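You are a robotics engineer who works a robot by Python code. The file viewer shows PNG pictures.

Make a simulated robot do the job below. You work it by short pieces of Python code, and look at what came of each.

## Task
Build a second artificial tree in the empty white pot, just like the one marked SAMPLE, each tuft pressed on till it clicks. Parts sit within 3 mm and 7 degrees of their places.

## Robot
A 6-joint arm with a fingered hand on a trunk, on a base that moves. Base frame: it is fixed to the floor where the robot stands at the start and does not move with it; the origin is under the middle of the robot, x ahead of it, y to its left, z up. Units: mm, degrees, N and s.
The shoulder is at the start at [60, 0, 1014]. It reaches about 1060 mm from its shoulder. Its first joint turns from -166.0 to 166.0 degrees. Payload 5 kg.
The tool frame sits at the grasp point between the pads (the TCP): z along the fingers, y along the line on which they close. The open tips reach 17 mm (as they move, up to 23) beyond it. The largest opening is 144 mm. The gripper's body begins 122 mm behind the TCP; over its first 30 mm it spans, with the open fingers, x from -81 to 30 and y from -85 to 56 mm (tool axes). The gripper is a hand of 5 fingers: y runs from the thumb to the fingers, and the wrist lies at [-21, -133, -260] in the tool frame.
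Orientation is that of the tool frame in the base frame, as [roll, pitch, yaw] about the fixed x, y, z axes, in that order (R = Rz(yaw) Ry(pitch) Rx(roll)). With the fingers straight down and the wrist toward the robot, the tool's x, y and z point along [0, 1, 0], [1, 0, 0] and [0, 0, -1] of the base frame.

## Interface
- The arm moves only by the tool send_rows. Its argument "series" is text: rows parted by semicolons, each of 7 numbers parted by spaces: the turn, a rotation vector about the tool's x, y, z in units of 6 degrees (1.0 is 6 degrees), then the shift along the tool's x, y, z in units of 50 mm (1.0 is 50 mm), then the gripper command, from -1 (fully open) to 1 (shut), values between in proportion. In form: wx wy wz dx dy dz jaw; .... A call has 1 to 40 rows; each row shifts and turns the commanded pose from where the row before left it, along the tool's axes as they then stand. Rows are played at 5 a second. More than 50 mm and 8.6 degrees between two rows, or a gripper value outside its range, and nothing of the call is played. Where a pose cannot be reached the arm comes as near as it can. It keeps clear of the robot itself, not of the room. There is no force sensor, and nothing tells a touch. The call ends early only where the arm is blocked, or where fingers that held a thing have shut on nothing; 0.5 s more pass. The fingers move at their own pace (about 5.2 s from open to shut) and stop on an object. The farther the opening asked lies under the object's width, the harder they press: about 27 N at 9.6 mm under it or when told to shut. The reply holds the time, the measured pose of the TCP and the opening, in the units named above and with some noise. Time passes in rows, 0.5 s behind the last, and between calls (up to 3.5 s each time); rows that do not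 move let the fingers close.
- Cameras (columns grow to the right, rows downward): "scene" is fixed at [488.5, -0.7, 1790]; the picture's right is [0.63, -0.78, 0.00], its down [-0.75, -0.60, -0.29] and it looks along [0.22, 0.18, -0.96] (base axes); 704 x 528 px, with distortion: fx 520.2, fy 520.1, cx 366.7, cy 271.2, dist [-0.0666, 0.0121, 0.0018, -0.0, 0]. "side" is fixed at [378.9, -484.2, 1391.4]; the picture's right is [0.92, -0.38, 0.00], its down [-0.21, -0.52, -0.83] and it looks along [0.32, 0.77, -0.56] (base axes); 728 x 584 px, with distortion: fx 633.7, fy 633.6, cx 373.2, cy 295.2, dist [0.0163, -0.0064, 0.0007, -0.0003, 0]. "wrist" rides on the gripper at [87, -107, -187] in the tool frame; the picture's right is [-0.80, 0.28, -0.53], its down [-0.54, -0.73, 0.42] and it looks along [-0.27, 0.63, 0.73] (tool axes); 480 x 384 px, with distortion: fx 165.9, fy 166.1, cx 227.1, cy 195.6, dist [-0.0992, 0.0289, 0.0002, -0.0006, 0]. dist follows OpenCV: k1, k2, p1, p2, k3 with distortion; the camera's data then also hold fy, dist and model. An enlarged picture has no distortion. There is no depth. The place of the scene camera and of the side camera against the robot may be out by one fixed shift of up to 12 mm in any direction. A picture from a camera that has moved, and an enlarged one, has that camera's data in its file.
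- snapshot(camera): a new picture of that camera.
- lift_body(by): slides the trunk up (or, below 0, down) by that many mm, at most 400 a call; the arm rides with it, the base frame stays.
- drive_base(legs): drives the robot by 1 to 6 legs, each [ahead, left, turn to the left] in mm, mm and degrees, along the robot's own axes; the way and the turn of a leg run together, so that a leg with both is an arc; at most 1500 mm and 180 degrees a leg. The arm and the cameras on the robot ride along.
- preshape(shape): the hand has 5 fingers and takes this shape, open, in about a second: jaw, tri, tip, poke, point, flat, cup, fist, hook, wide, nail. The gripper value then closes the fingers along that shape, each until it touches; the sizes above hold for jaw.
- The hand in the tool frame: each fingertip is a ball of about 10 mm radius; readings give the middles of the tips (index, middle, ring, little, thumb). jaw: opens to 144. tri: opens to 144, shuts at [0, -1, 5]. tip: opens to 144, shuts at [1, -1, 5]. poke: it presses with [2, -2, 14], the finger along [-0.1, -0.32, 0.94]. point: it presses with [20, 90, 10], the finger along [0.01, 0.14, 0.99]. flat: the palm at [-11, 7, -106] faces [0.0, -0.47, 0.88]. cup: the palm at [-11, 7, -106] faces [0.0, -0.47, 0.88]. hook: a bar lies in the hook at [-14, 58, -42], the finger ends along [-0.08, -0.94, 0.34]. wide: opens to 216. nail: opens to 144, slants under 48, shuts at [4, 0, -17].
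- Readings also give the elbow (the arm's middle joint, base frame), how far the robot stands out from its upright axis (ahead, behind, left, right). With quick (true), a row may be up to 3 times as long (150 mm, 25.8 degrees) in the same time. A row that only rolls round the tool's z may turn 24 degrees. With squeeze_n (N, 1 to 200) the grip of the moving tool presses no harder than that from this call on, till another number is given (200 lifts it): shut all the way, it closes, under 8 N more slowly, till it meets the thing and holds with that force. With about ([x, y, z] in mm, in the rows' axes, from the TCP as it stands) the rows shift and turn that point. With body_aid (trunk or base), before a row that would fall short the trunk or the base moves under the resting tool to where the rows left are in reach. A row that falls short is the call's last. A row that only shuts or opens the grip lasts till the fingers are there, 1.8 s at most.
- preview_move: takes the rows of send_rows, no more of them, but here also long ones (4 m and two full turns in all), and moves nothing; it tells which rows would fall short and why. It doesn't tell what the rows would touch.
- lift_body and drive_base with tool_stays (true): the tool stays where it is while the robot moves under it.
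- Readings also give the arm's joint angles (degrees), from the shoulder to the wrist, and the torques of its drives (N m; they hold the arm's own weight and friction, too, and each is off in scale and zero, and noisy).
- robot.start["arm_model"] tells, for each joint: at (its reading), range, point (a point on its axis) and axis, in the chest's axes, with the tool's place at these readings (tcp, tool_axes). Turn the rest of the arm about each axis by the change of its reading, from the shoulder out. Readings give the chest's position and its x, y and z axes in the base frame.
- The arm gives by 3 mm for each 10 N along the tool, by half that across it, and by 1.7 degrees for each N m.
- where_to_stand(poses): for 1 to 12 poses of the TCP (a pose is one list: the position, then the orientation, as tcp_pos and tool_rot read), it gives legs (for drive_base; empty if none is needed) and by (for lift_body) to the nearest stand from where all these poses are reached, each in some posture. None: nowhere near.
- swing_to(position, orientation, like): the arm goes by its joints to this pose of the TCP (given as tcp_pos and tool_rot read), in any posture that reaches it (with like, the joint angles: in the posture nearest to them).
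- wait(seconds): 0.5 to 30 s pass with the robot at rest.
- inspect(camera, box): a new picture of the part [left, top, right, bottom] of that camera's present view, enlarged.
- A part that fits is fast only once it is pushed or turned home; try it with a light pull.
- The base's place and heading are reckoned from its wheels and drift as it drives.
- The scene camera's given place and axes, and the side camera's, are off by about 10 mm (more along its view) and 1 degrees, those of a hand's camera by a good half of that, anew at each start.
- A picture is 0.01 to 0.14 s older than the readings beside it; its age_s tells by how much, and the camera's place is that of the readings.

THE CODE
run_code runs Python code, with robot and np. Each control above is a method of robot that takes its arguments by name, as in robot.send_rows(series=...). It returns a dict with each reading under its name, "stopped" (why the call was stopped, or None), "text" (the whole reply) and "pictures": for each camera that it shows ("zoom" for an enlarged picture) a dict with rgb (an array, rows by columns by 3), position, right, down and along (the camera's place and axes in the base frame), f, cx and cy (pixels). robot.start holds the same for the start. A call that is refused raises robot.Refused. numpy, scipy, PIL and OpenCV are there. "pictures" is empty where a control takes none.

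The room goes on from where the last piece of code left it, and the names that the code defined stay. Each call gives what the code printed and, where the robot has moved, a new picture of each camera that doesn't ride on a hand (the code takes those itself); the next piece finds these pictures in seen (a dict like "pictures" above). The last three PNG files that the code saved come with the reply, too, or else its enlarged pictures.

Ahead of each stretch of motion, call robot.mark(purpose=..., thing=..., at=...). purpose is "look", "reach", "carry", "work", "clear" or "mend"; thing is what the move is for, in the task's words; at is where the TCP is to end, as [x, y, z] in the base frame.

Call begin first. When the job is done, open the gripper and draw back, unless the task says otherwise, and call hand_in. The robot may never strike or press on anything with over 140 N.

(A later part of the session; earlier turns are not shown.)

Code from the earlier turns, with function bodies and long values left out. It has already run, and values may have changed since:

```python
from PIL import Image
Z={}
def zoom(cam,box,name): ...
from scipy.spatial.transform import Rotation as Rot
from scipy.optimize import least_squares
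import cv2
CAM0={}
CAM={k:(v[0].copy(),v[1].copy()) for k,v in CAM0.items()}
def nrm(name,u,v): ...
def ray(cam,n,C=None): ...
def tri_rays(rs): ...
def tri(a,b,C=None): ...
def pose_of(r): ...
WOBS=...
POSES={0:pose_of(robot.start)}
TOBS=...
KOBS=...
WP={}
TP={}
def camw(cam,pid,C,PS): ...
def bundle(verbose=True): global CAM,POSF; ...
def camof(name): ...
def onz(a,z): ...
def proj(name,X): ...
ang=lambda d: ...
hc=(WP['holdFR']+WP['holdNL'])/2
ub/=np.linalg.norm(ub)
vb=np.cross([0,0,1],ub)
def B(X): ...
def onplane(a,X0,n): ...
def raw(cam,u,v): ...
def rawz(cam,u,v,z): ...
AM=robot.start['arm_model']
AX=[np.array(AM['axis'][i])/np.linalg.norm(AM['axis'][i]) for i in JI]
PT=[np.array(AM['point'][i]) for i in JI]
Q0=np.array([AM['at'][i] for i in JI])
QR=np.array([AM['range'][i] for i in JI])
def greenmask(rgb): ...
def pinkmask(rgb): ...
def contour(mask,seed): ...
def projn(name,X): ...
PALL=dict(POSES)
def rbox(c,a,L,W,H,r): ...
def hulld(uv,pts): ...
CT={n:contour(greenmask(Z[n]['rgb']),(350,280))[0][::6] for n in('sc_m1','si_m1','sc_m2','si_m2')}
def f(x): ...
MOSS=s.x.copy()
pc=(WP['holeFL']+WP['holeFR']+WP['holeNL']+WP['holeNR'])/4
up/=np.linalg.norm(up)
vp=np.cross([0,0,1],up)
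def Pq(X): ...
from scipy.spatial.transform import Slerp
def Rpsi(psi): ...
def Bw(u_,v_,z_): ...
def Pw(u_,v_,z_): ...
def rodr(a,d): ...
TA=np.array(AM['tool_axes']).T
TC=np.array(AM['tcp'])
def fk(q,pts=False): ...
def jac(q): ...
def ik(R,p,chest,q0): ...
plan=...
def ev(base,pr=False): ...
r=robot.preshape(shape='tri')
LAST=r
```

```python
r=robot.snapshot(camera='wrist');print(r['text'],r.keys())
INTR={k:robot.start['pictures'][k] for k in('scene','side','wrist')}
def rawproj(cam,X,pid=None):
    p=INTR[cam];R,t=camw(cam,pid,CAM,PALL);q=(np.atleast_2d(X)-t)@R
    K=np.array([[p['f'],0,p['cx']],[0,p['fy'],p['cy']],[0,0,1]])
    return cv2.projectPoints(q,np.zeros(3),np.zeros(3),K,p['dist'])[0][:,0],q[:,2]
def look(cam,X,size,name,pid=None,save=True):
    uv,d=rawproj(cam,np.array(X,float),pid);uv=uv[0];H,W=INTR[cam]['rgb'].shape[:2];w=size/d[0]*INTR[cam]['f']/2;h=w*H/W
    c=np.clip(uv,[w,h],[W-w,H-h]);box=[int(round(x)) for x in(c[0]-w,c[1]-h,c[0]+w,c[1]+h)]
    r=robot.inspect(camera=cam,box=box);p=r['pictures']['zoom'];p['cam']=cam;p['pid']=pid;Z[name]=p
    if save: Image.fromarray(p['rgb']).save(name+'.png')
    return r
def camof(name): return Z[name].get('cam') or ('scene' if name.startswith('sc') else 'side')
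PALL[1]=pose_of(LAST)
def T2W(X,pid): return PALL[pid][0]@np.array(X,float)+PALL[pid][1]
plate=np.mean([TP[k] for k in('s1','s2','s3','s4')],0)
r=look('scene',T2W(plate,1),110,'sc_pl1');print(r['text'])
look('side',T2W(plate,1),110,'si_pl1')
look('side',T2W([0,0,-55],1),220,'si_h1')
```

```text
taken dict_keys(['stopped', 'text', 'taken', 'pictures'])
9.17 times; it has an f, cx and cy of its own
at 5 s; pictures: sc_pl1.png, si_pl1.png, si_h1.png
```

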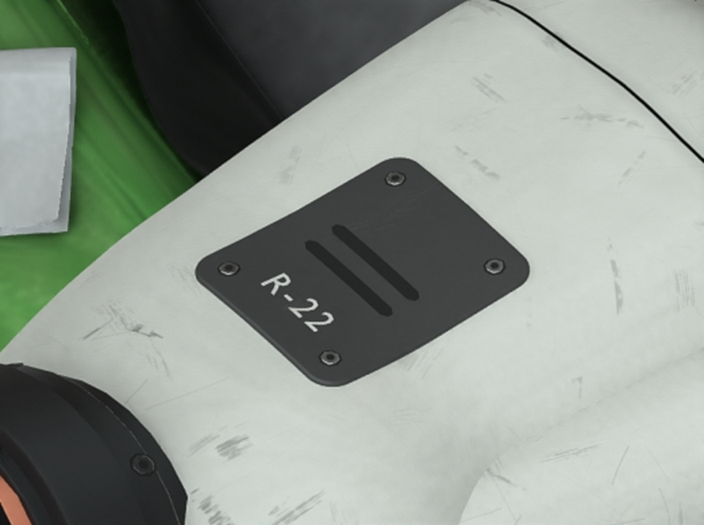

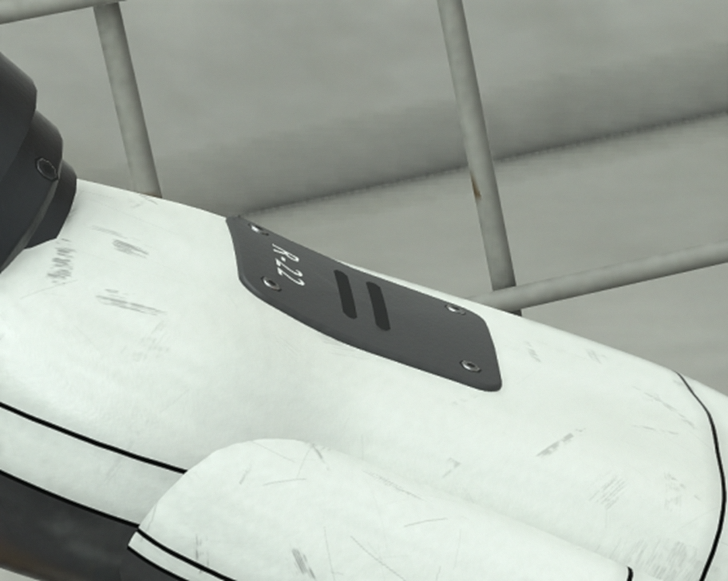

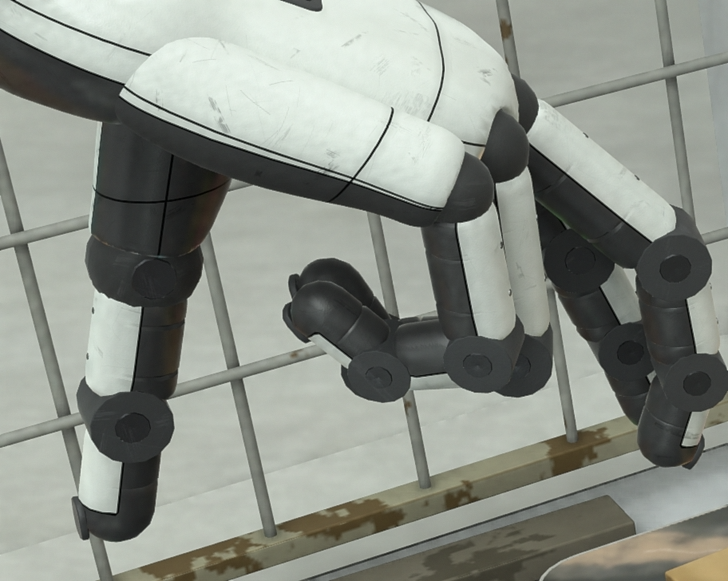

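```python
POSES[1]=PALL[1]
for nm,a,b in [('s1',(229,269),(258,230)),('s2',(395,178.5),(455,308.5)),('s3',(494.5,266),(471,366.5)),('s4',(330.5,357.5),(271.5,284))]:
    TOBS+=[(nm,'scene',nrm('sc_pl1',*a),1),(nm,'side',nrm('si_pl1',*b),1)]
    print(nm,tri(('sc_pl1',*a),('si_pl1',*b))[0]-T2W(TP[nm],1))
print(projn('si_h1',[T2W(f,1) for f in LAST['fingertips']]))
look('wrist',Bw(40,0,110),380,'w1a',1)
look('wrist',WP['brdNL']+[40,-20,0],250,'w1b',1)
look('wrist',WP['brdNR']+[80,30,0],350,'w1c',1)
for n,ks in(('w1a',['tipTop','tipBack','tipFront','b1far','b1near','b2far','b2near','brdFL','holdNL','holdNR']),('w1b',['brdNL']),('w1c',['brdNR','brdFR','potFL'])):
    for k in ks: print(n,k,projn(n,WP[k]))
for n in('w1a','w1b','w1c'): print(Z[n]['position'],Z[n]['along']*100,Z[n]['f'])
```

```text
s1 [ 0.35 -0.77 -0.68]
s2 [ 0.32 -0.81 -0.49]
s3 [ 0.46 -0.69 -0.57]
s4 [ 0.41 -0.71 -0.52]
[[652.14 398.97]
 [665.19 436.69]
 [331.01 286.61]
 [320.58 298.5 ]
 [113.04 503.21]]
w1a tipTop [[314.39  -1.22]]
w1a tipBack [[261.12  34.14]]
w1a tipFront [[257.14 143.05]]
w1a b1far [[276.35 250.67]]
w1a b1near [[269.57 301.77]]
w1a b2far [[335.24 287.71]]
w1a b2near [[331.62 336.67]]
w1a brdFL [[ 96.72 193.74]]
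w1a holdNL [[129.17 257.68]]
w1a holdNR [[165.98 277.06]]
w1b brdNL [[180.16 228.41]]
w1c brdNR [[256.71 295.42]]
w1c brdFR [[172.08 -31.1 ]]
w1c potFL [[350.19 230.97]]
[ 304.1  563.1 1062.9] [ 62.58 -27.12 -73.14] 475.7
[ 304.1  563.1 1062.9] [ 62.58 -27.12 -73.14] 685.0
[ 304.1  563.1 1062.9] [ 62.58 -27.12 -73.14] 737.4
at 5 s; pictures: w1a.png, w1b.png, w1c.png
```

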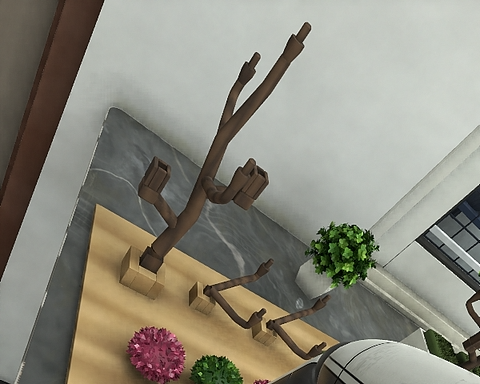

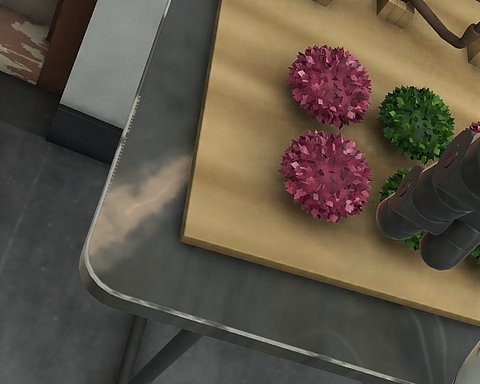

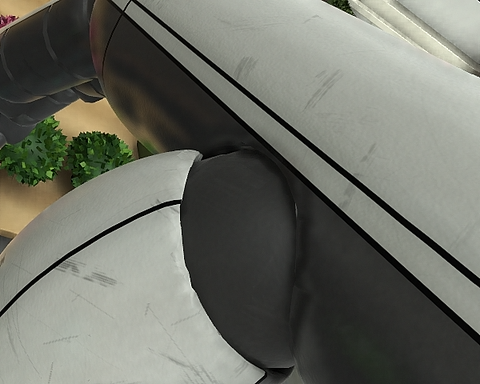

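```python
for k,n,p in [('tipTop','w1a',(307.5,24.5)),('tipBack','w1a',(257.5,54)),('b1far','w1a',(271,260)),('b1near','w1a',(264.5,309.5)),('b2far','w1a',(327.5,296)),('b2near','w1a',(324.5,344)),('brdFL','w1a',(96.5,203.5)),('brdNL','w1b',(181.5,238))]:
    WOBS.append((k,'wrist',nrm(n,*p),1))
KOBS+=[(np.array(LAST['fingertips'][4]),'side',nrm('si_h1',117,507),1,1.0),(np.array(LAST['fingertips'][1]),'side',nrm('si_h1',668,437),1,1.0),
 (np.array(LAST['fingertips'][0]),'wrist',nrm('w1b',399,217),1,1.0),(np.array(LAST['fingertips'][1]),'wrist',nrm('w1b',443,248),1,1.0)]
s=bundle()
CMD={'R':Rot.from_euler('xyz',[180,0,89.75],degrees=True).as_matrix(),'p':np.array(LAST['tcp_pos'],float),'o':144.}
def rows_from(seq):
    R,p=CMD['R'],CMD['p'];out=[]
    for Rn,pn,o in seq:
        w=np.degrees(Rot.from_matrix(R.T@Rn).as_rotvec())/6;d=R.T@(pn-p)/50
        out.append(' '.join('%.5f'%x for x in np.r_[w,d,np.clip(1-o/72,-1,1)]));R,p=Rn,pn
    return '; '.join(out)
def path(wps,v=35,w=7,blend=40,vend=5,acc=9):
    # wps: (pos,R,opening); corners are rounded, speed eased
    Ps=[CMD['p']]+[np.array(a[0],float) for a in wps];Rs=[CMD['R']];Os=[CMD['o']]
    for a in wps: Rs.append(a[1] if a[1] is not None else Rs[-1]);Os.append(a[2] if a[2] is not None else Os[-1])
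    L=[max(np.linalg.norm(Ps[i+1]-Ps[i]),np.degrees(Rot.from_matrix(Rs[i].T@Rs[i+1]).magnitude())*v/w,1e-3) for i in range(len(wps))]
    S=np.r_[0,np.cumsum(L)];sl=Slerp(S,Rot.from_matrix(np.array(Rs)));Pa=np.array(Ps)
    lin=lambda s:np.array([np.interp(s,S,Pa[:,k]) for k in range(3)])
    def pos(s):
        for i in range(1,len(S)-1):
            b=min(blend,L[i-1]*.5,L[i]*.5)
            if abs(s-S[i])<b: t=(s-S[i]+b)/(2*b);return (1-t)**2*lin(S[i]-b)+2*t*(1-t)*Pa[i]+t*t*lin(S[i]+b)
        return lin(s)
    g=np.linspace(0,S[-1],400);sp=np.minimum(v,np.sqrt(vend**2+2*acc*np.minimum(g,S[-1]-g)));T=np.r_[0,np.cumsum(np.diff(g)/sp[1:])]
    n=max(1,int(np.ceil(T[-1])));ss=np.interp(np.arange(1,n+1)*T[-1]/n,T,g);ss[-1]=S[-1]
    return [(sl(min(s,S[-1])).as_matrix(),pos(s),Os[min(np.searchsorted(S,s-1e-9),len(wps))]) for s in ss]
NP=[1]
def play(seq,show=True,**kw):
    global LAST
    for i in range(0,len(seq),40):
        part=seq[i:i+40];r=robot.send_rows(series=rows_from(part),**kw);LAST=r
        CMD.update(R=part[-1][0],p=part[-1][1],o=part[-1][2])
        if r['stopped']: print('STOPPED',r['text']);break
    NP[0]+=1;PALL[NP[0]]=pose_of(r);Rm,pm=PALL[NP[0]]
    if show: print('pose',NP[0],'rows',len(seq),'tcp',pm,'err',pm-CMD['p'],'rot err',np.degrees(Rot.from_matrix(Rm@CMD['R'].T).as_rotvec()),'open',r['opening'],'tq',r['joint torques'])
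    return r
def go(wps,v=35,w=7,blend=40,vend=5,acc=9,**kw): return play(path(wps,v,w,blend,vend,acc),**kw)
def prev(wps,**k): print(robot.preview_move(series=rows_from(path(wps,**k)))['text'])
def refit_moss():
    zb=WP['brdFL'][2]
    def f(x):
        r=[]
        for j,m in enumerate(('m1','m2')):
            X=rbox([x[3*j],x[3*j+1],zb],x[3*j+2],*x[6:10])
            for c in('sc_','si_'): r+=list(hulld(projn(c+m,X),CT[c+m]))
        return np.array(r)
    return least_squares(f,MOSS,loss='soft_l1').x
MOSS=refit_moss();print(MOSS,WP['brdFL'])
wp=[([MOSS[0],MOSS[1],850],Rpsi(MOSS[2]),118),([MOSS[0],MOSS[1],822],None,None)]
prev(wp)
```

```text
cost 29.537061757441258 n 109
[[ 0.53  0.21  0.05  4.21 12.26 12.15]
 [ 0.3  -0.81  0.29  4.44  6.06  7.82]
 [-0.25 -0.58 -0.01  7.28 -5.69 -9.13]]
[[0.11 0.13 0.19 2.38 2.18 2.69]
 [0.07 0.09 0.19 3.06 2.66 1.78]
 [0.19 0.16 0.23 1.24 1.03 1.35]]
 big ('K', 'side', 0, array([-1.47, -0.84]))
 big ('K', 'side', 0, array([ 1.4 , -0.32]))
 big ('K', 'scene', 0, array([ 0.2 , -0.84]))
 big ('K', 'side', 1, array([-0.31, -0.82]))
 big ('K', 'wrist', 1, array([-0.3 ,  0.74]))
holeFL [700.9   11.32 799.59] [1.73 1.65 1.05]
tipTop [ 730.91  575.99 1008.45] [1.29 1.41 0.9 ]
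[670.03 227.51  16.45 816.44 291.62  48.03  93.9   57.8   24.84   6.02] [794.72 655.04 766.45]
every row is in reach
fingertips at the last pose, as now bent (base frame): [[745.0, 262.0, 818.0], [753.0, 238.0, 817.0], [672.0, 190.0, 899.0], [673.0, 174.0, 903.0], [591.0, 204.0, 820.0]]
at 5 s; pictures: scene, side
```

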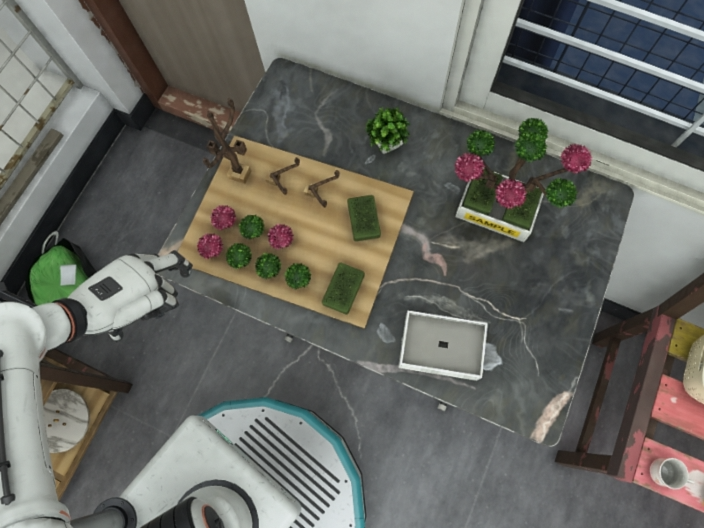

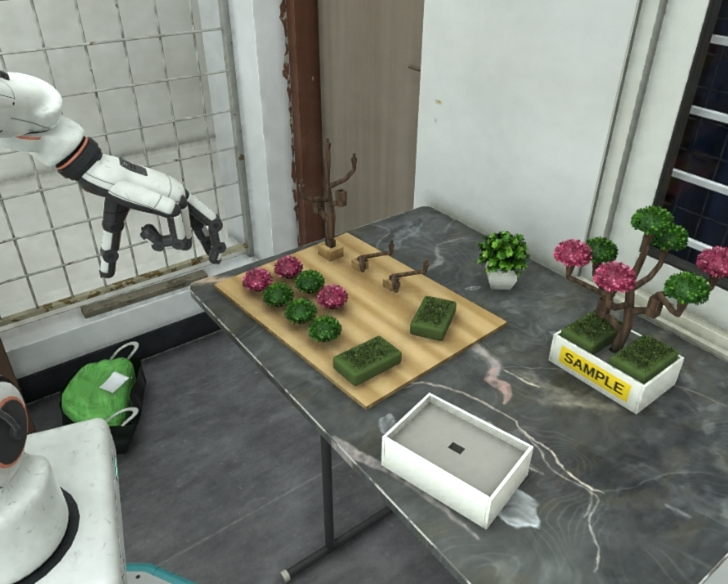

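```python
robot.mark(purpose='reach',thing='moss pad',at=[670,227.5,791])
r=go(wp);print(r['fingertips'],r['joint angles'],r['chest position'])
k=NP[0]
def sheet(names,out,cols=2,marks=None,scale=1):
    ims=[]
    for n in names:
        a=Z[n]['rgb'];s=scale*(1.5 if a.shape[1]<500 else 1);a=cv2.resize(a,None,fx=s,fy=s,interpolation=cv2.INTER_CUBIC) if s!=1 else a.copy()
        ims.append(a)
    H=max(a.shape[0] for a in ims);W=max(a.shape[1] for a in ims);rows=(len(ims)+cols-1)//cols;S=np.zeros((H*rows,W*cols,3),np.uint8)
    for i,a in enumerate(ims): S[i//cols*H:i//cols*H+a.shape[0],i%cols*W:i%cols*W+a.shape[1]]=a
    Image.fromarray(S).save(out+'.png')
def up2(name,s=2):
    p=Z[name];p['rgb']=cv2.resize(p['rgb'],None,fx=s,fy=s,interpolation=cv2.INTER_CUBIC);p['f']*=s;p['cx']=(p['cx']+.5)*s-.5;p['cy']=(p['cy']+.5)*s-.5;Image.fromarray(p['rgb']).save(name+'.png')
look('scene',T2W(plate,k),110,'sc_pl2')
look('side',T2W([0,0,-60],k),260,'si_h2')
look('side',T2W(plate,k),110,'si_pl2',save=False)
look('wrist',T2W([0,0,20],k),260,'w2',k);up2('w2')
for n in('si_h2','w2'): print(projn(n,[T2W(f,k) for f in LAST['fingertips']]))
print(projn('sc_pl2',[T2W(TP[s_],k) for s_ in TP]))
```

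```text
pose 2 rows 14 tcp [670.7 226.9 823.6] err [ 0.67 -0.61  1.6 ] rot err [-0.25  0.14  0.05] open 117.2 tq [-0.92, -17.31, 0.58, -14.25, 0.54, -1.67, -0.05]
[[11.8, 68.4, 5.3], [-13.0, 68.6, 6.1], [-35.4, -9.9, -77.6], [-50.6, -11.4, -86.8], [-0.2, -69.5, 5.0]] [-5.6, -3.7, 0.0, 124.4, 9.1, 27.5, -30.7] [102.4, 133.4, 905.4]
[[480.61 355.09]
 [522.94 386.06]
 [405.09 301.74]
 [430.47 300.65]
 [210.66 505.96]]
[[542.21 154.85]
 [599.63 196.5 ]
 [841.53 377.41]
 [927.78 408.2 ]
 [424.73 622.61]]
[[241.85 290.52]
 [312.69 179.25]
 [451.54 233.1 ]
 [385.13 343.62]]
at 8 s; pictures: scene, side, sc_pl2.png, si_h2.png, w2.png
```

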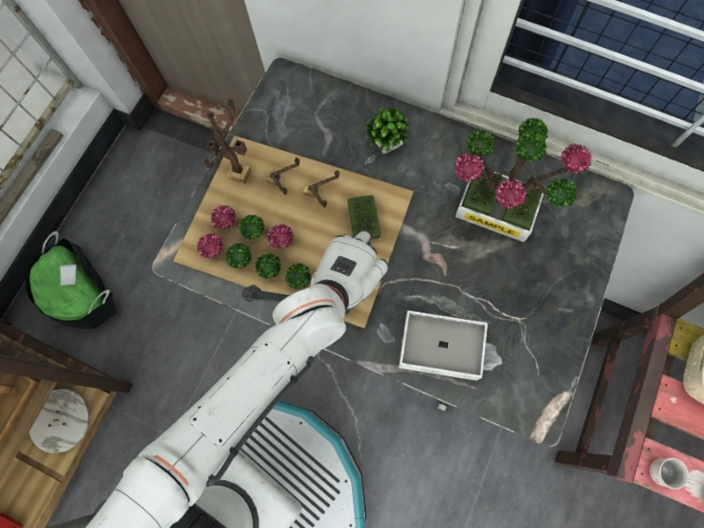

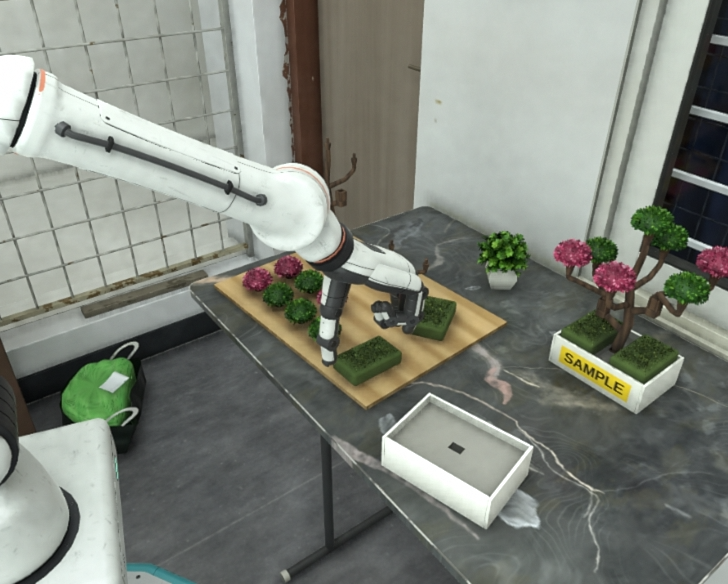

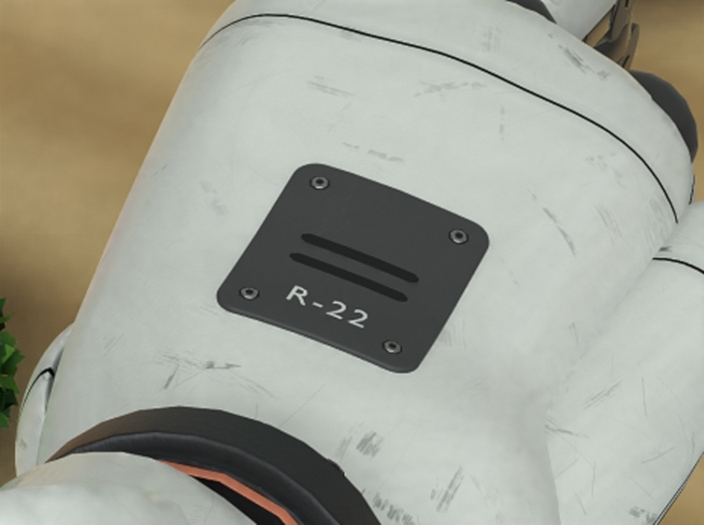

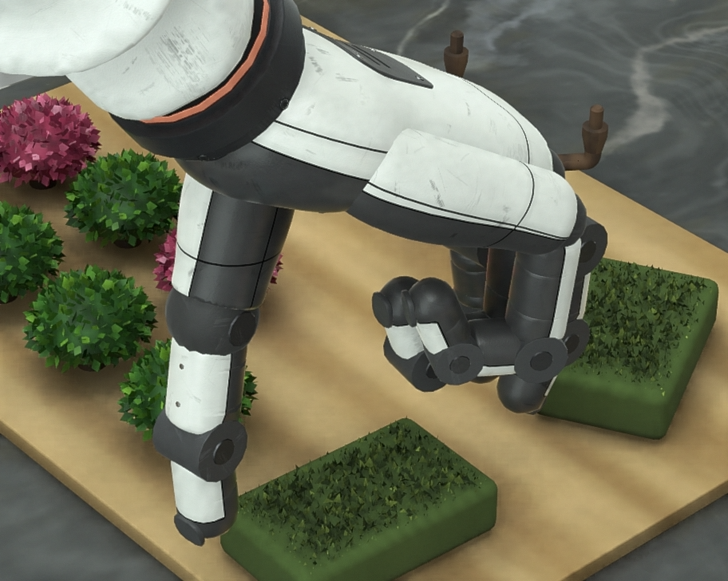

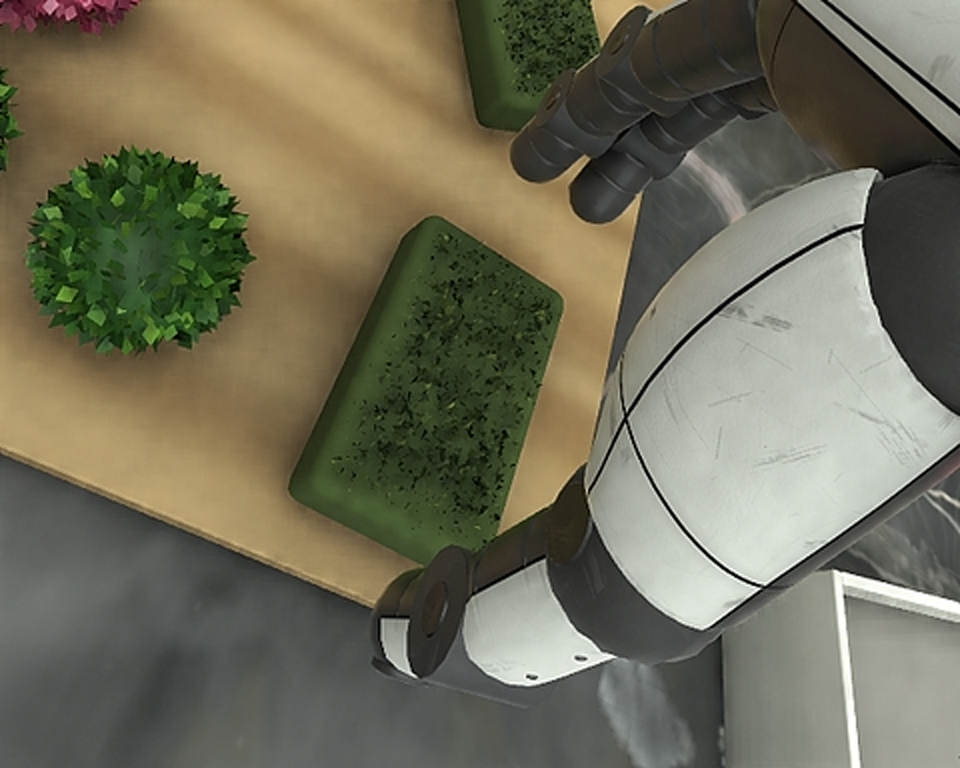

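```python
def campose(p):
    Rw=np.array([p['right'],p['down'],p['along']]).T;U,S,Vt=np.linalg.svd(Rw);return U@Vt,np.array(p['position'],float)
for pid,p in((0,robot.start['pictures']['wrist']),(1,Z['w1a']),(2,Z['w2']),(2,robot.snapshot(camera='wrist')['pictures']['wrist']),(2,robot.snapshot(camera='wrist')['pictures']['wrist'])):
    Rw,tw=campose(p);R,t=PALL[pid];print(pid,tw,R.T@(tw-t),np.degrees(Rot.from_matrix(R.T@Rw@CAM0['wrist'][0].T).as_rotvec()))
print(robot.preview_move(series='0 0 0 0 0 0 -0.64')['text'])
print([T2W(f,2) for f in LAST['fingertips']])
print([CMD['R']@f+CMD['p'] for f in np.array(LAST['fingertips'])])
Image.fromarray(Z['si_pl2']['rgb']).save('si_pl2.png');print(projn('si_pl2',[T2W(TP[s_],2) for s_ in TP]))
look('wrist',(WP['b1near']+WP['b2far'])/2,260,'w2b',2);up2('w2b')
look('wrist',WP['holeFL'],230,'w2c',2);up2('w2c')
for n,ks in(('w2b',['b1far','b1near','b2far','b2near']),('w2c',['potFL','potFR','holeFL','holeFR','holeNL','holeNR'])):
    for k in ks: print(n,k,projn(n,WP[k]))
```

```text
0 [ 201.2  431.4 1171.4] [  87.68 -106.3  -184.25] [0. 0. 0.]
1 [ 304.1  563.1 1062.9] [  87.64 -106.26 -185.7 ] [ 0.   -0.16 -0.08]
2 [ 545.   280.6 1009.5] [  86.54 -105.92 -185.83] [ 0.03 -0.13  0.06]
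2 [ 545.   280.6 1009.5] [  86.54 -105.92 -185.83] [ 0.03 -0.13  0.06]
2 [ 545.   280.6 1009.5] [  86.54 -105.92 -185.83] [ 0.03 -0.13  0.06]
every row is in reach
fingertips at the last pose, as now bent (base frame): [[734.0, 258.0, 817.0], [741.0, 234.0, 817.0], [671.0, 191.0, 901.0], [675.0, 175.0, 910.0], [604.0, 207.0, 819.0]]
[array([732.92, 257.62, 818.02]), array([740.15, 233.89, 817.31]), array([671.44, 190.48, 901.36]), array([674.35, 175.52, 910.62]), array([604.11, 206.95, 818.84])]
[array([732.29, 258.19, 816.7 ]), array([739.5 , 234.46, 815.9 ]), array([670.56, 190.75, 899.6 ]), array([673.42, 175.75, 908.8 ]), array([603.43, 207.64, 817.  ])]
[[249.15 241.47]
 [381.96 287.5 ]
 [481.54 348.65]
 [350.91 300.51]]
w2b b1far [[421.26 241.81]]
w2b b1near [[288.33 363.13]]
w2b b2far [[663.88 439.7 ]]
w2b b2near [[567.71 571.18]]
w2c potFL [[312.84 144.1 ]]
w2c potFR [[644.59 229.69]]
w2c holeFL [[469.   379.15]]
w2c holeFR [[510.29 384.9 ]]
w2c holeNL [[477.59 435.36]]
w2c holeNR [[519.8  440.41]]
at 8 s; pictures: scene, side, si_pl2.png, w2b.png, w2c.png
```

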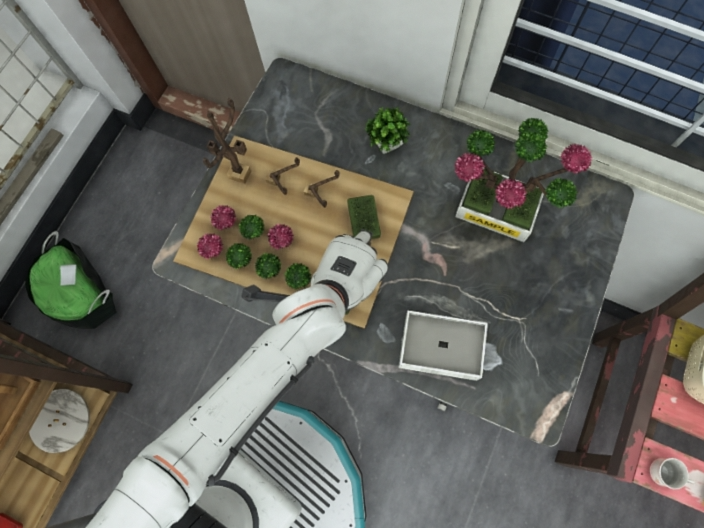

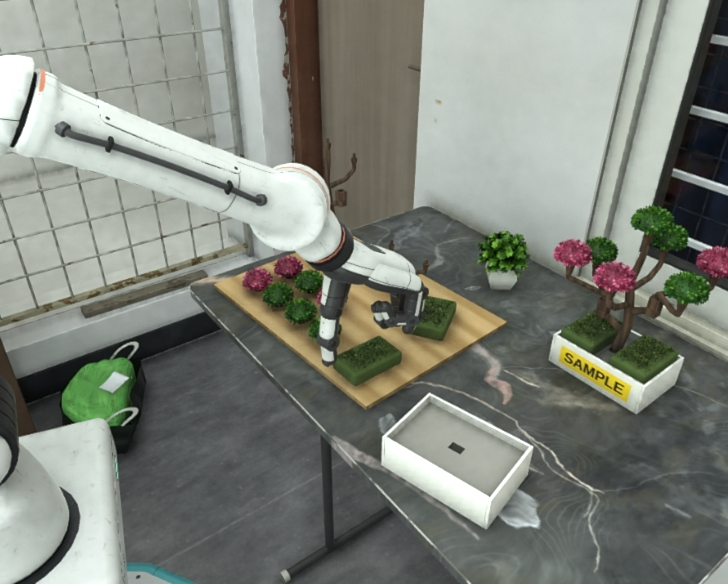

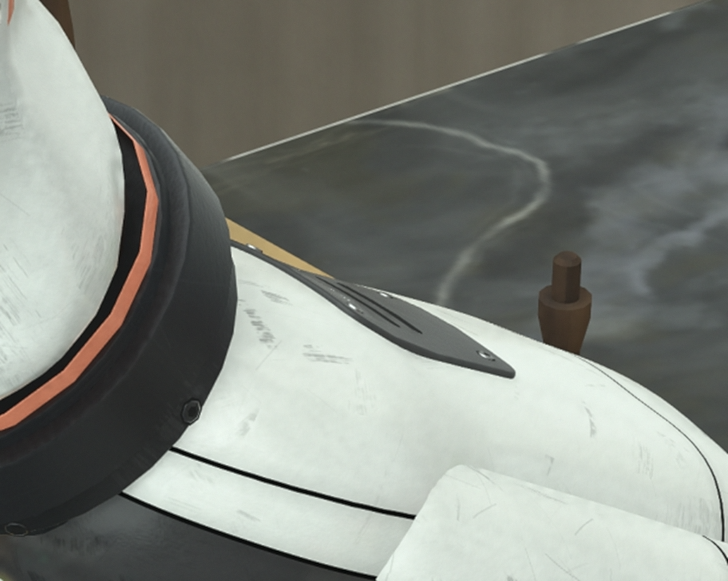

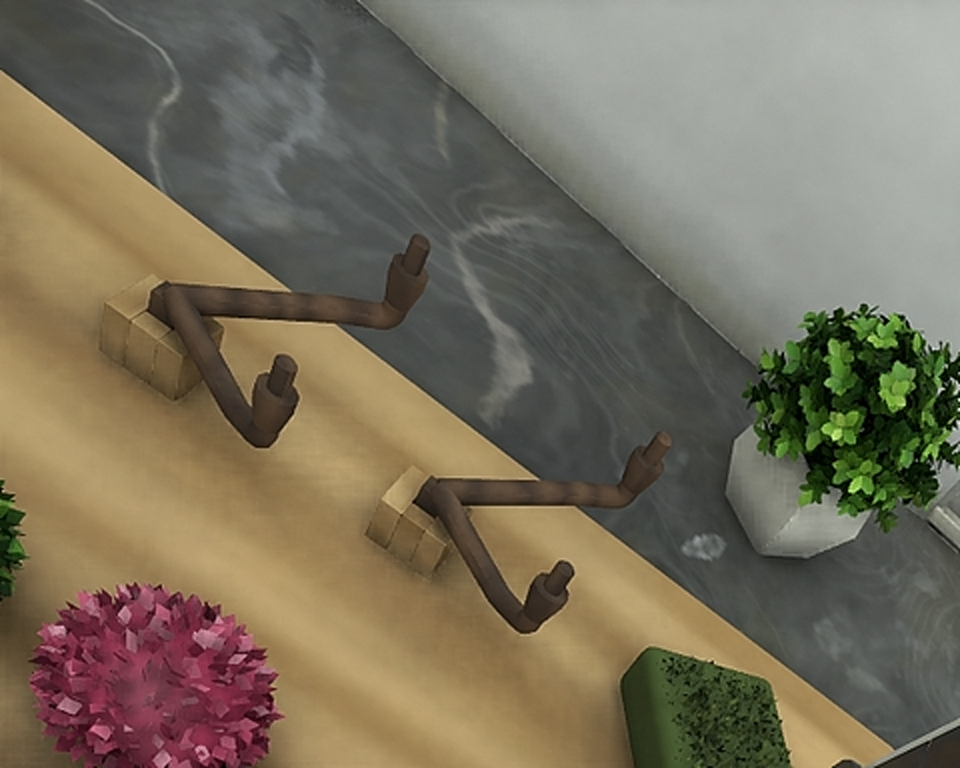

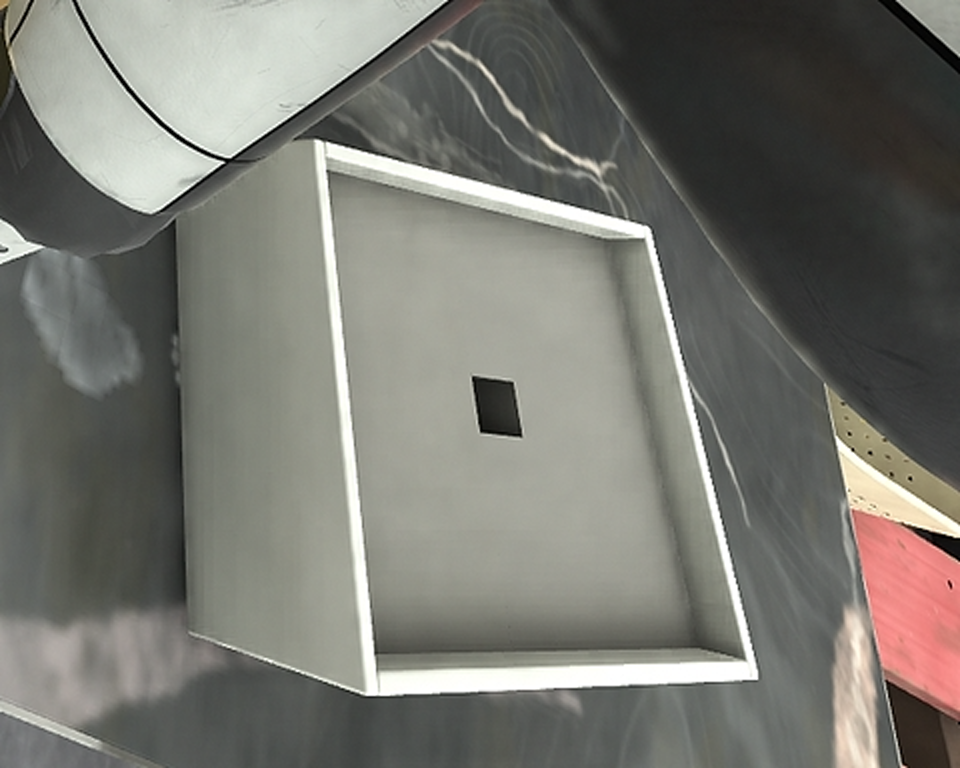

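```python
READ={k:PALL[k] for k in(0,1,2)};CP={0:campose(robot.start['pictures']['wrist']),1:campose(Z['w1a']),2:campose(Z['w2'])}
def update_poses():
    global CT_R,CT_t
    CT_R=Rot.from_matrix([READ[k][0].T@CP[k][0] for k in CP]).mean().as_matrix()
    ts=np.array([(CP[k][0]@CT_R.T).T@(CP[k][1]-READ[k][1]) for k in CP]);CT_t=ts.mean(0)
    for k in CP:
        R=CP[k][0]@CT_R.T;PALL[k]=(R,CP[k][1]-R@CT_t)
        if k in POSES: POSES[k]=PALL[k]
    print('cam in tool',CT_t,ts.std(0))
update_poses()
def record(r,show=True,n=0):
    global LAST
    LAST=r;NP[0]+=1;k=NP[0];READ[k]=pose_of(r);CP[k]=campose(robot.snapshot(camera='wrist')['pictures']['wrist'])
    R=CP[k][0]@CT_R.T;PALL[k]=(R,CP[k][1]-R@CT_t);Rm,pm=PALL[k];FT[k]=np.array(r['fingertips'])
    if show: print('pose',k,'rows',n,'tcp',pm,'err',pm-CMD['p'],'rot err',np.degrees(Rot.from_matrix(Rm@CMD['R'].T).as_rotvec()),'open',r['opening'],'tq',r['joint torques'])
    return k
FT={2:np.array(LAST['fingertips'])}
def play(seq,show=True,**kw):
    for i in range(0,len(seq),40):
        part=seq[i:i+40];r=robot.send_rows(series=rows_from(part),**kw)
        CMD.update(R=part[-1][0],p=part[-1][1],o=part[-1][2])
        if r['stopped']: record(r);raise RuntimeError('STOPPED '+r['text'])
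    record(r,show,len(seq));return r
POSES[2]=PALL[2]
for nm,a,b in [('s1',(249,293),(252,248)),('s2',(319.5,182.5),(385,294.5)),('s3',(458.5,236.5),(484.5,355)),('s4',(392,347),(353,307.5))]:
    TOBS+=[(nm,'scene',nrm('sc_pl2',*a),2),(nm,'side',nrm('si_pl2',*b),2)]
for k,n,p in [('b1far','w2b',(420,241)),('b1near','w2b',(285,363)),('b2far','w2b',(664,439)),('b2near','w2b',(565,569)),('potFL','w2c',(315,140)),('potFR','w2c',(650,227)),('holeFL','w2c',(471.5,376)),('holeFR','w2c',(513.5,381.5)),('holeNL','w2c',(480,432.5)),('holeNR','w2c',(523,437.5))]:
    WOBS.append((k,'wrist',nrm(n,*p),2))
KOBS+=[(FT[2][1],'side',nrm('si_h2',523,388.5),2,1.0),(FT[2][0],'wrist',nrm('w2',539,155),2,.7),(FT[2][1],'wrist',nrm('w2',597,195),2,.7)]
s=bundle()
for k in POSES: print(k,POSF[k][1]-POSES[k][1],np.degrees(Rot.from_matrix(POSF[k][0]@POSES[k][0].T).as_rotvec()))
MOSS=refit_moss();print(MOSS,WP['brdFL'])
print(PALL[1][1],PALL[2][1],CMD['p'],np.degrees(Rot.from_matrix(PALL[2][0]@CMD['R'].T).as_rotvec()))
```

```text
cam in tool [  87.29 -106.16 -185.26] [0.7  0.08 0.8 ]
cost 43.01956504213876 n 151
[[ 0.54  0.   -0.03  0.65 12.08 12.13]
 [ 0.32 -0.97  0.22  2.15  5.8   7.76]
 [-0.37 -0.38  0.07  6.44 -6.12 -9.58]]
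[[0.09 0.1  0.09 1.83 1.66 1.34]
 [0.06 0.07 0.1  1.79 1.37 1.27]
 [0.13 0.12 0.13 0.76 0.69 0.76]]
 big ('b2far', 'wrist', 1, array([ 0.75, -0.11]))
 big ('brdNL', 'wrist', 1, array([ 0.72, -0.71]))
 big ('K', 'side', 0, array([-1.53, -1.08]))
 big ('K', 'side', 0, array([ 1.35, -0.23]))
 big ('K', 'scene', 0, array([-0.13, -1.3 ]))
 big ('K', 'side', 1, array([-0.45, -0.83]))
 big ('K', 'wrist', 1, array([-0.7 , -0.28]))
 big ('K', 'wrist', 1, array([-0.87,  0.63]))
holeFL [701.06  11.05 800.3 ] [0.78 0.74 0.69]
tipTop [ 730.98  575.31 1009.8 ] [0.68 0.71 0.7 ]
0 [-0.01  0.27  1.02] [-0.08  0.01 -0.01]
1 [ 0.21 -0.56 -0.6 ] [-0.02 -0.04 -0.01]
2 [-0.21  0.26 -0.45] [0.07 0.   0.02]
[670.43 227.09  16.47 817.11 291.34  47.97  93.96  57.74  24.84   5.93] [795.92 654.88 767.47]
[409.94 475.19 877.75] [671.05 225.99 824.18] [670.03 227.51 822.  ] [-0.29  0.15 -0.01]
at 8 s; pictures: none, as the robot has not moved
```

```python
def sync():
    R,p=PALL[NP[0]];CMD['R']=R.copy();CMD['p']=p.copy()
def hold(o,n=1): return [(CMD['R'],CMD['p'],o)]*n
def frames():
    global pc,up,vp,hc,ub,vb,ZB
    pc=(WP['holeFL']+WP['holeFR']+WP['holeNL']+WP['holeNR'])/4;up=WP['potFR']-WP['potFL'];up[2]=0;up/=np.linalg.norm(up);vp=np.cross([0,0,1],up)
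    hc=(WP['holdFR']+WP['holdNL'])/2;ub=WP['brdFR']-WP['brdFL'];ub[2]=0;ub/=np.linalg.norm(ub);vb=np.cross([0,0,1],ub);ZB=WP['brdFL'][2]
frames()
def Bw(u_,v_,z_): return np.r_[(hc+ub*u_+vb*v_)[:2],ZB+z_]
def B(X): return np.array([(X-hc)@ub,(X-hc)@vb,X[2]-ZB])
sync()
seq=path([([MOSS[0],MOSS[1],ZB+24],Rpsi(MOSS[2]),110)],v=12)
seq+=[(seq[-1][0],seq[-1][1],80)]
r=play(seq,squeeze_n=10);print(r['fingertips'])
k=NP[0]
look('side',T2W([0,0,0],k),180,'si_a')
look('wrist',T2W([0,0,10],k),170,'wa',k);up2('wa')
```

```text
pose 3 rows 5 tcp [668.84 227.69 791.56] err [-1.59  0.6   0.09] rot err [ 0.02 -0.07 -0.13] open 90.6 tq [-1.06, -17.15, 0.62, -14.1, 0.48, -1.5, -0.03]
[[12.7, 53.1, 6.1], [-12.8, 53.4, 5.3], [-36.0, -10.6, -84.7], [-51.3, -8.9, -93.7], [-0.1, -57.9, 5.1]]
at 11 s; pictures: scene, side, si_a.png, wa.png
```

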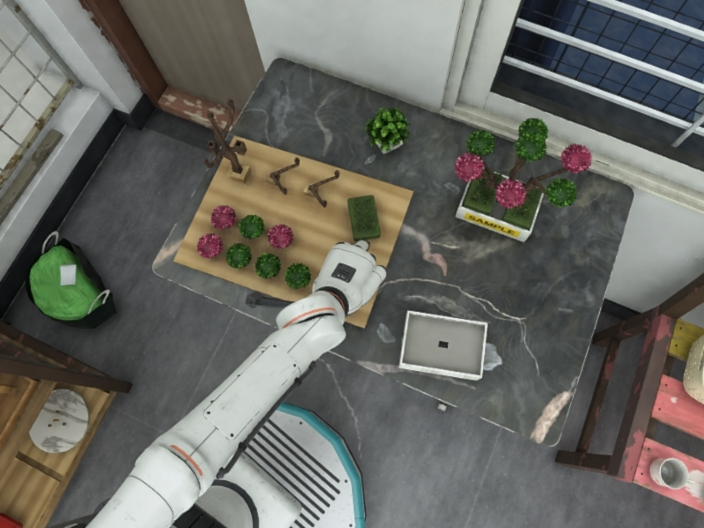

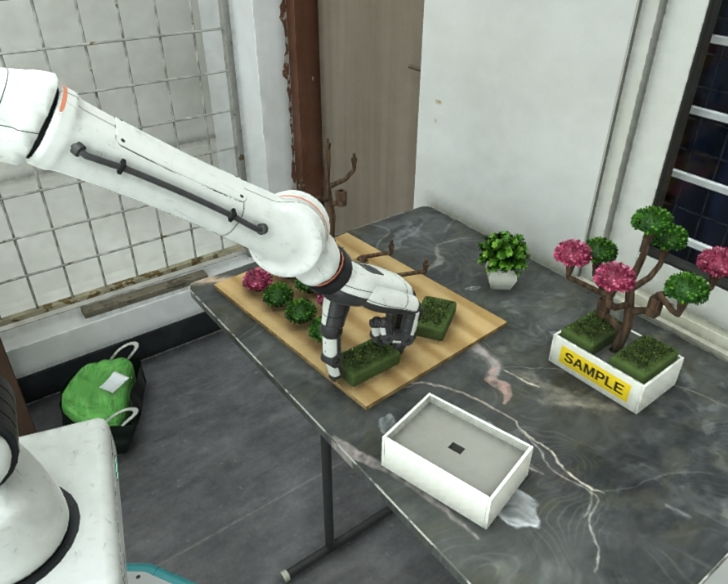

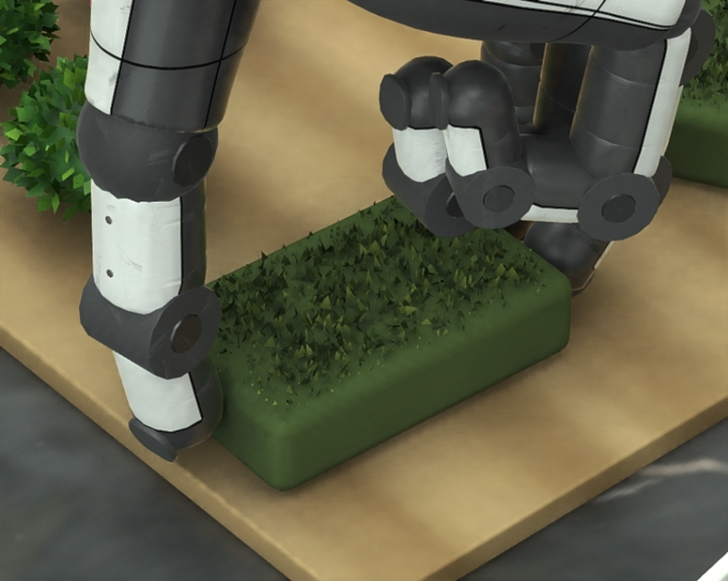

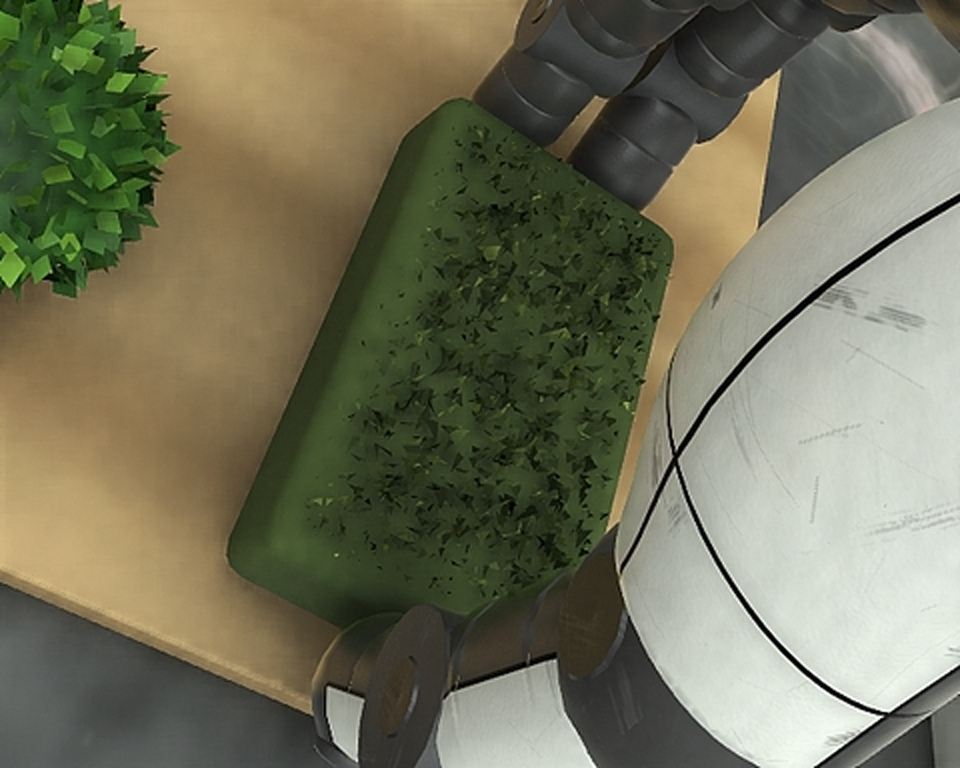

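```python
robot.mark(purpose='carry',thing='moss pad',at=list(Pw(-43,0,26)))
psiP=ang(vp)
r=go([(CMD['p']+[0,0,70],None,None),(Pw(-43,2.5,65),Rpsi(psiP),None),(Pw(-43,2.5,40),None,None)],v=30,blend=30);print(r['fingertips'])
k=NP[0]
look('side',Pw(-20,0,10),190,'si_a')
look('wrist',Pw(-30,0,10),210,'wa',k);up2('wa')
for kk in['potFL','potFR','holeFL','holeFR','holeNL','holeNR']: print(kk,projn('wa',WP[kk]))
```

```text
pose 4 rows 12 tcp [681.92  39.35 840.71] err [0.63 0.68 0.39] rot err [ 0.35 -0.01  0.19] open 90.4 tq [-1.62, -20.59, 0.46, -13.35, 1.78, 0.13, -0.01]
[[12.3, 53.2, 6.2], [-12.8, 53.4, 5.3], [-36.5, -7.4, -92.9], [-52.7, -6.6, -99.9], [-0.1, -57.9, 5.1]]
potFL [[393.58  83.6 ]]
potFR [[847.07 378.52]]
holeFL [[537.1  395.81]]
holeFR [[595.71 429.93]]
holeNL [[523.67 443.83]]
holeNR [[584.23 478.75]]
at 14 s; pictures: scene, side, si_a.png, wa.png
```

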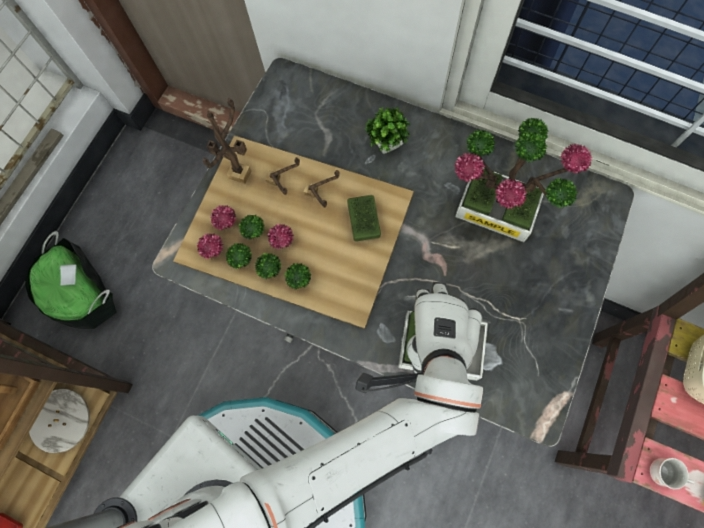

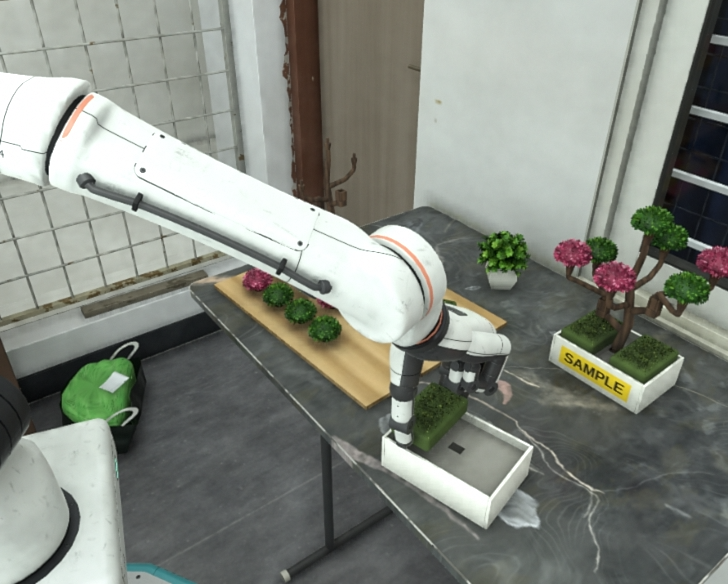

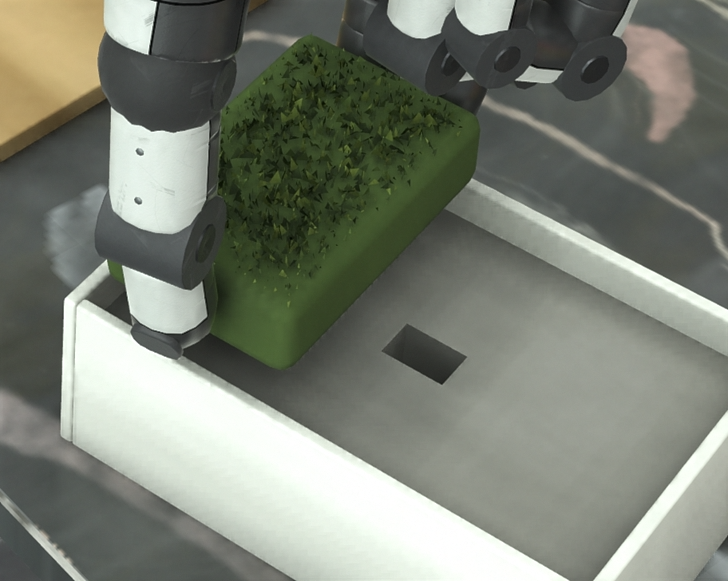

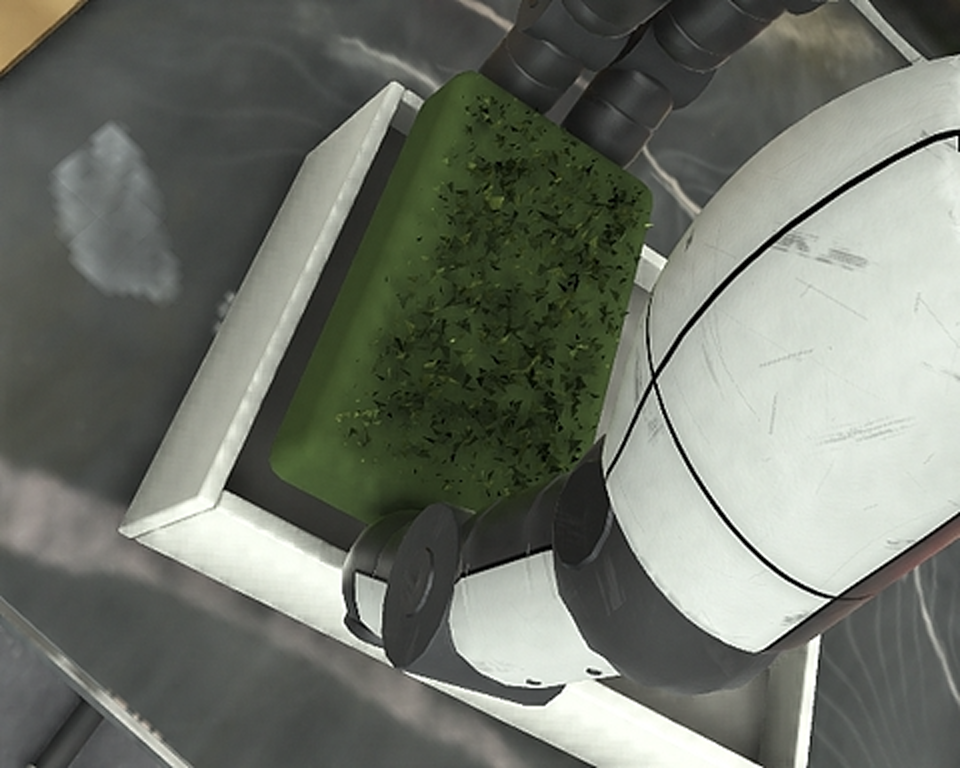

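```python
def fitpad(pts,x0):
    X0=rbox([0,0,0],90,*MOSS[6:10]);Rp=np.c_[up,vp,[0,0,1]]
    def g(x):
        X=(X0@Rot.from_rotvec(np.radians(x[3:])).as_matrix().T+x[:3])@Rp.T+pc
        return np.concatenate([hulld(projn(n,X),np.array(p,float)) for n,p in pts.items()]+[x[3:5]*.5])
    s=least_squares(g,list(x0)+[0,0,0],loss='cauchy',f_scale=1.5);print('pad',s.x,'med res',np.median(np.abs(s.fun)));return s.x
pts={'si_a':contour(greenmask(Z['si_a']['rgb']),(330,200))[0][::4],'wa':contour(greenmask(Z['wa']['rgb']),(480,300))[0][::5]}
pts['si_a']=pts['si_a'][pts['si_a'][:,0]>240]
x=fitpad(pts,[-43,0,16])
look('scene',T2W(plate,k),110,'sc_pl4');print(projn('sc_pl4',[T2W(TP[s_],k) for s_ in TP]))
Z['w4']=Z['wa']
```

```text
pad [-43.24   2.04  16.64   1.57  -1.11  -0.19] med res 1.4584569045260878
[[271.21 321.74]
 [277.77 182.5 ]
 [427.16 206.06]
 [425.35 343.98]]
at 14 s; pictures: sc_pl4.png
```

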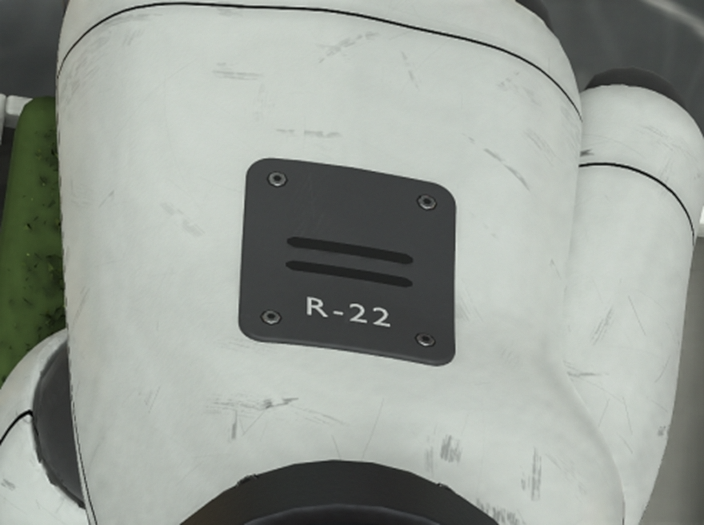

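```python
POSES[4]=PALL[4]
for nm,a in [('s1',(270.5,317)),('s2',(277,179)),('s3',(426.5,202)),('s4',(425,339.5))]: TOBS.append((nm,'scene',nrm('sc_pl4',*a),4))
WOBS.append(('potFL','wrist',nrm('w4',392.5,81),4))
p=CMD['p']-1.6*vp+0.2*up
r=go([(p+[0,0,-3],None,None),(p+[0,0,-14.3],None,None)],v=4,vend=3,blend=2);print(r['fingertips'])
k=NP[0]
look('side',Pw(-20,0,10),190,'si_a')
look('wrist',Pw(-30,0,10),210,'wa',k);up2('wa')
```

```text
pose 5 rows 4 tcp [680.11  38.41 828.26] err [0.12 0.7  2.24] rot err [ 0.28 -0.48  0.13] open 90.2 tq [-0.38, -16.76, 0.58, -10.9, 0.95, -0.14, -0.04]
[[12.3, 53.2, 6.2], [-12.1, 52.4, 4.2], [-36.5, -7.4, -92.9], [-52.7, -6.6, -99.9], [1.2, -57.7, 5.3]]
at 15 s; pictures: scene, side, si_a.png, wa.png
```

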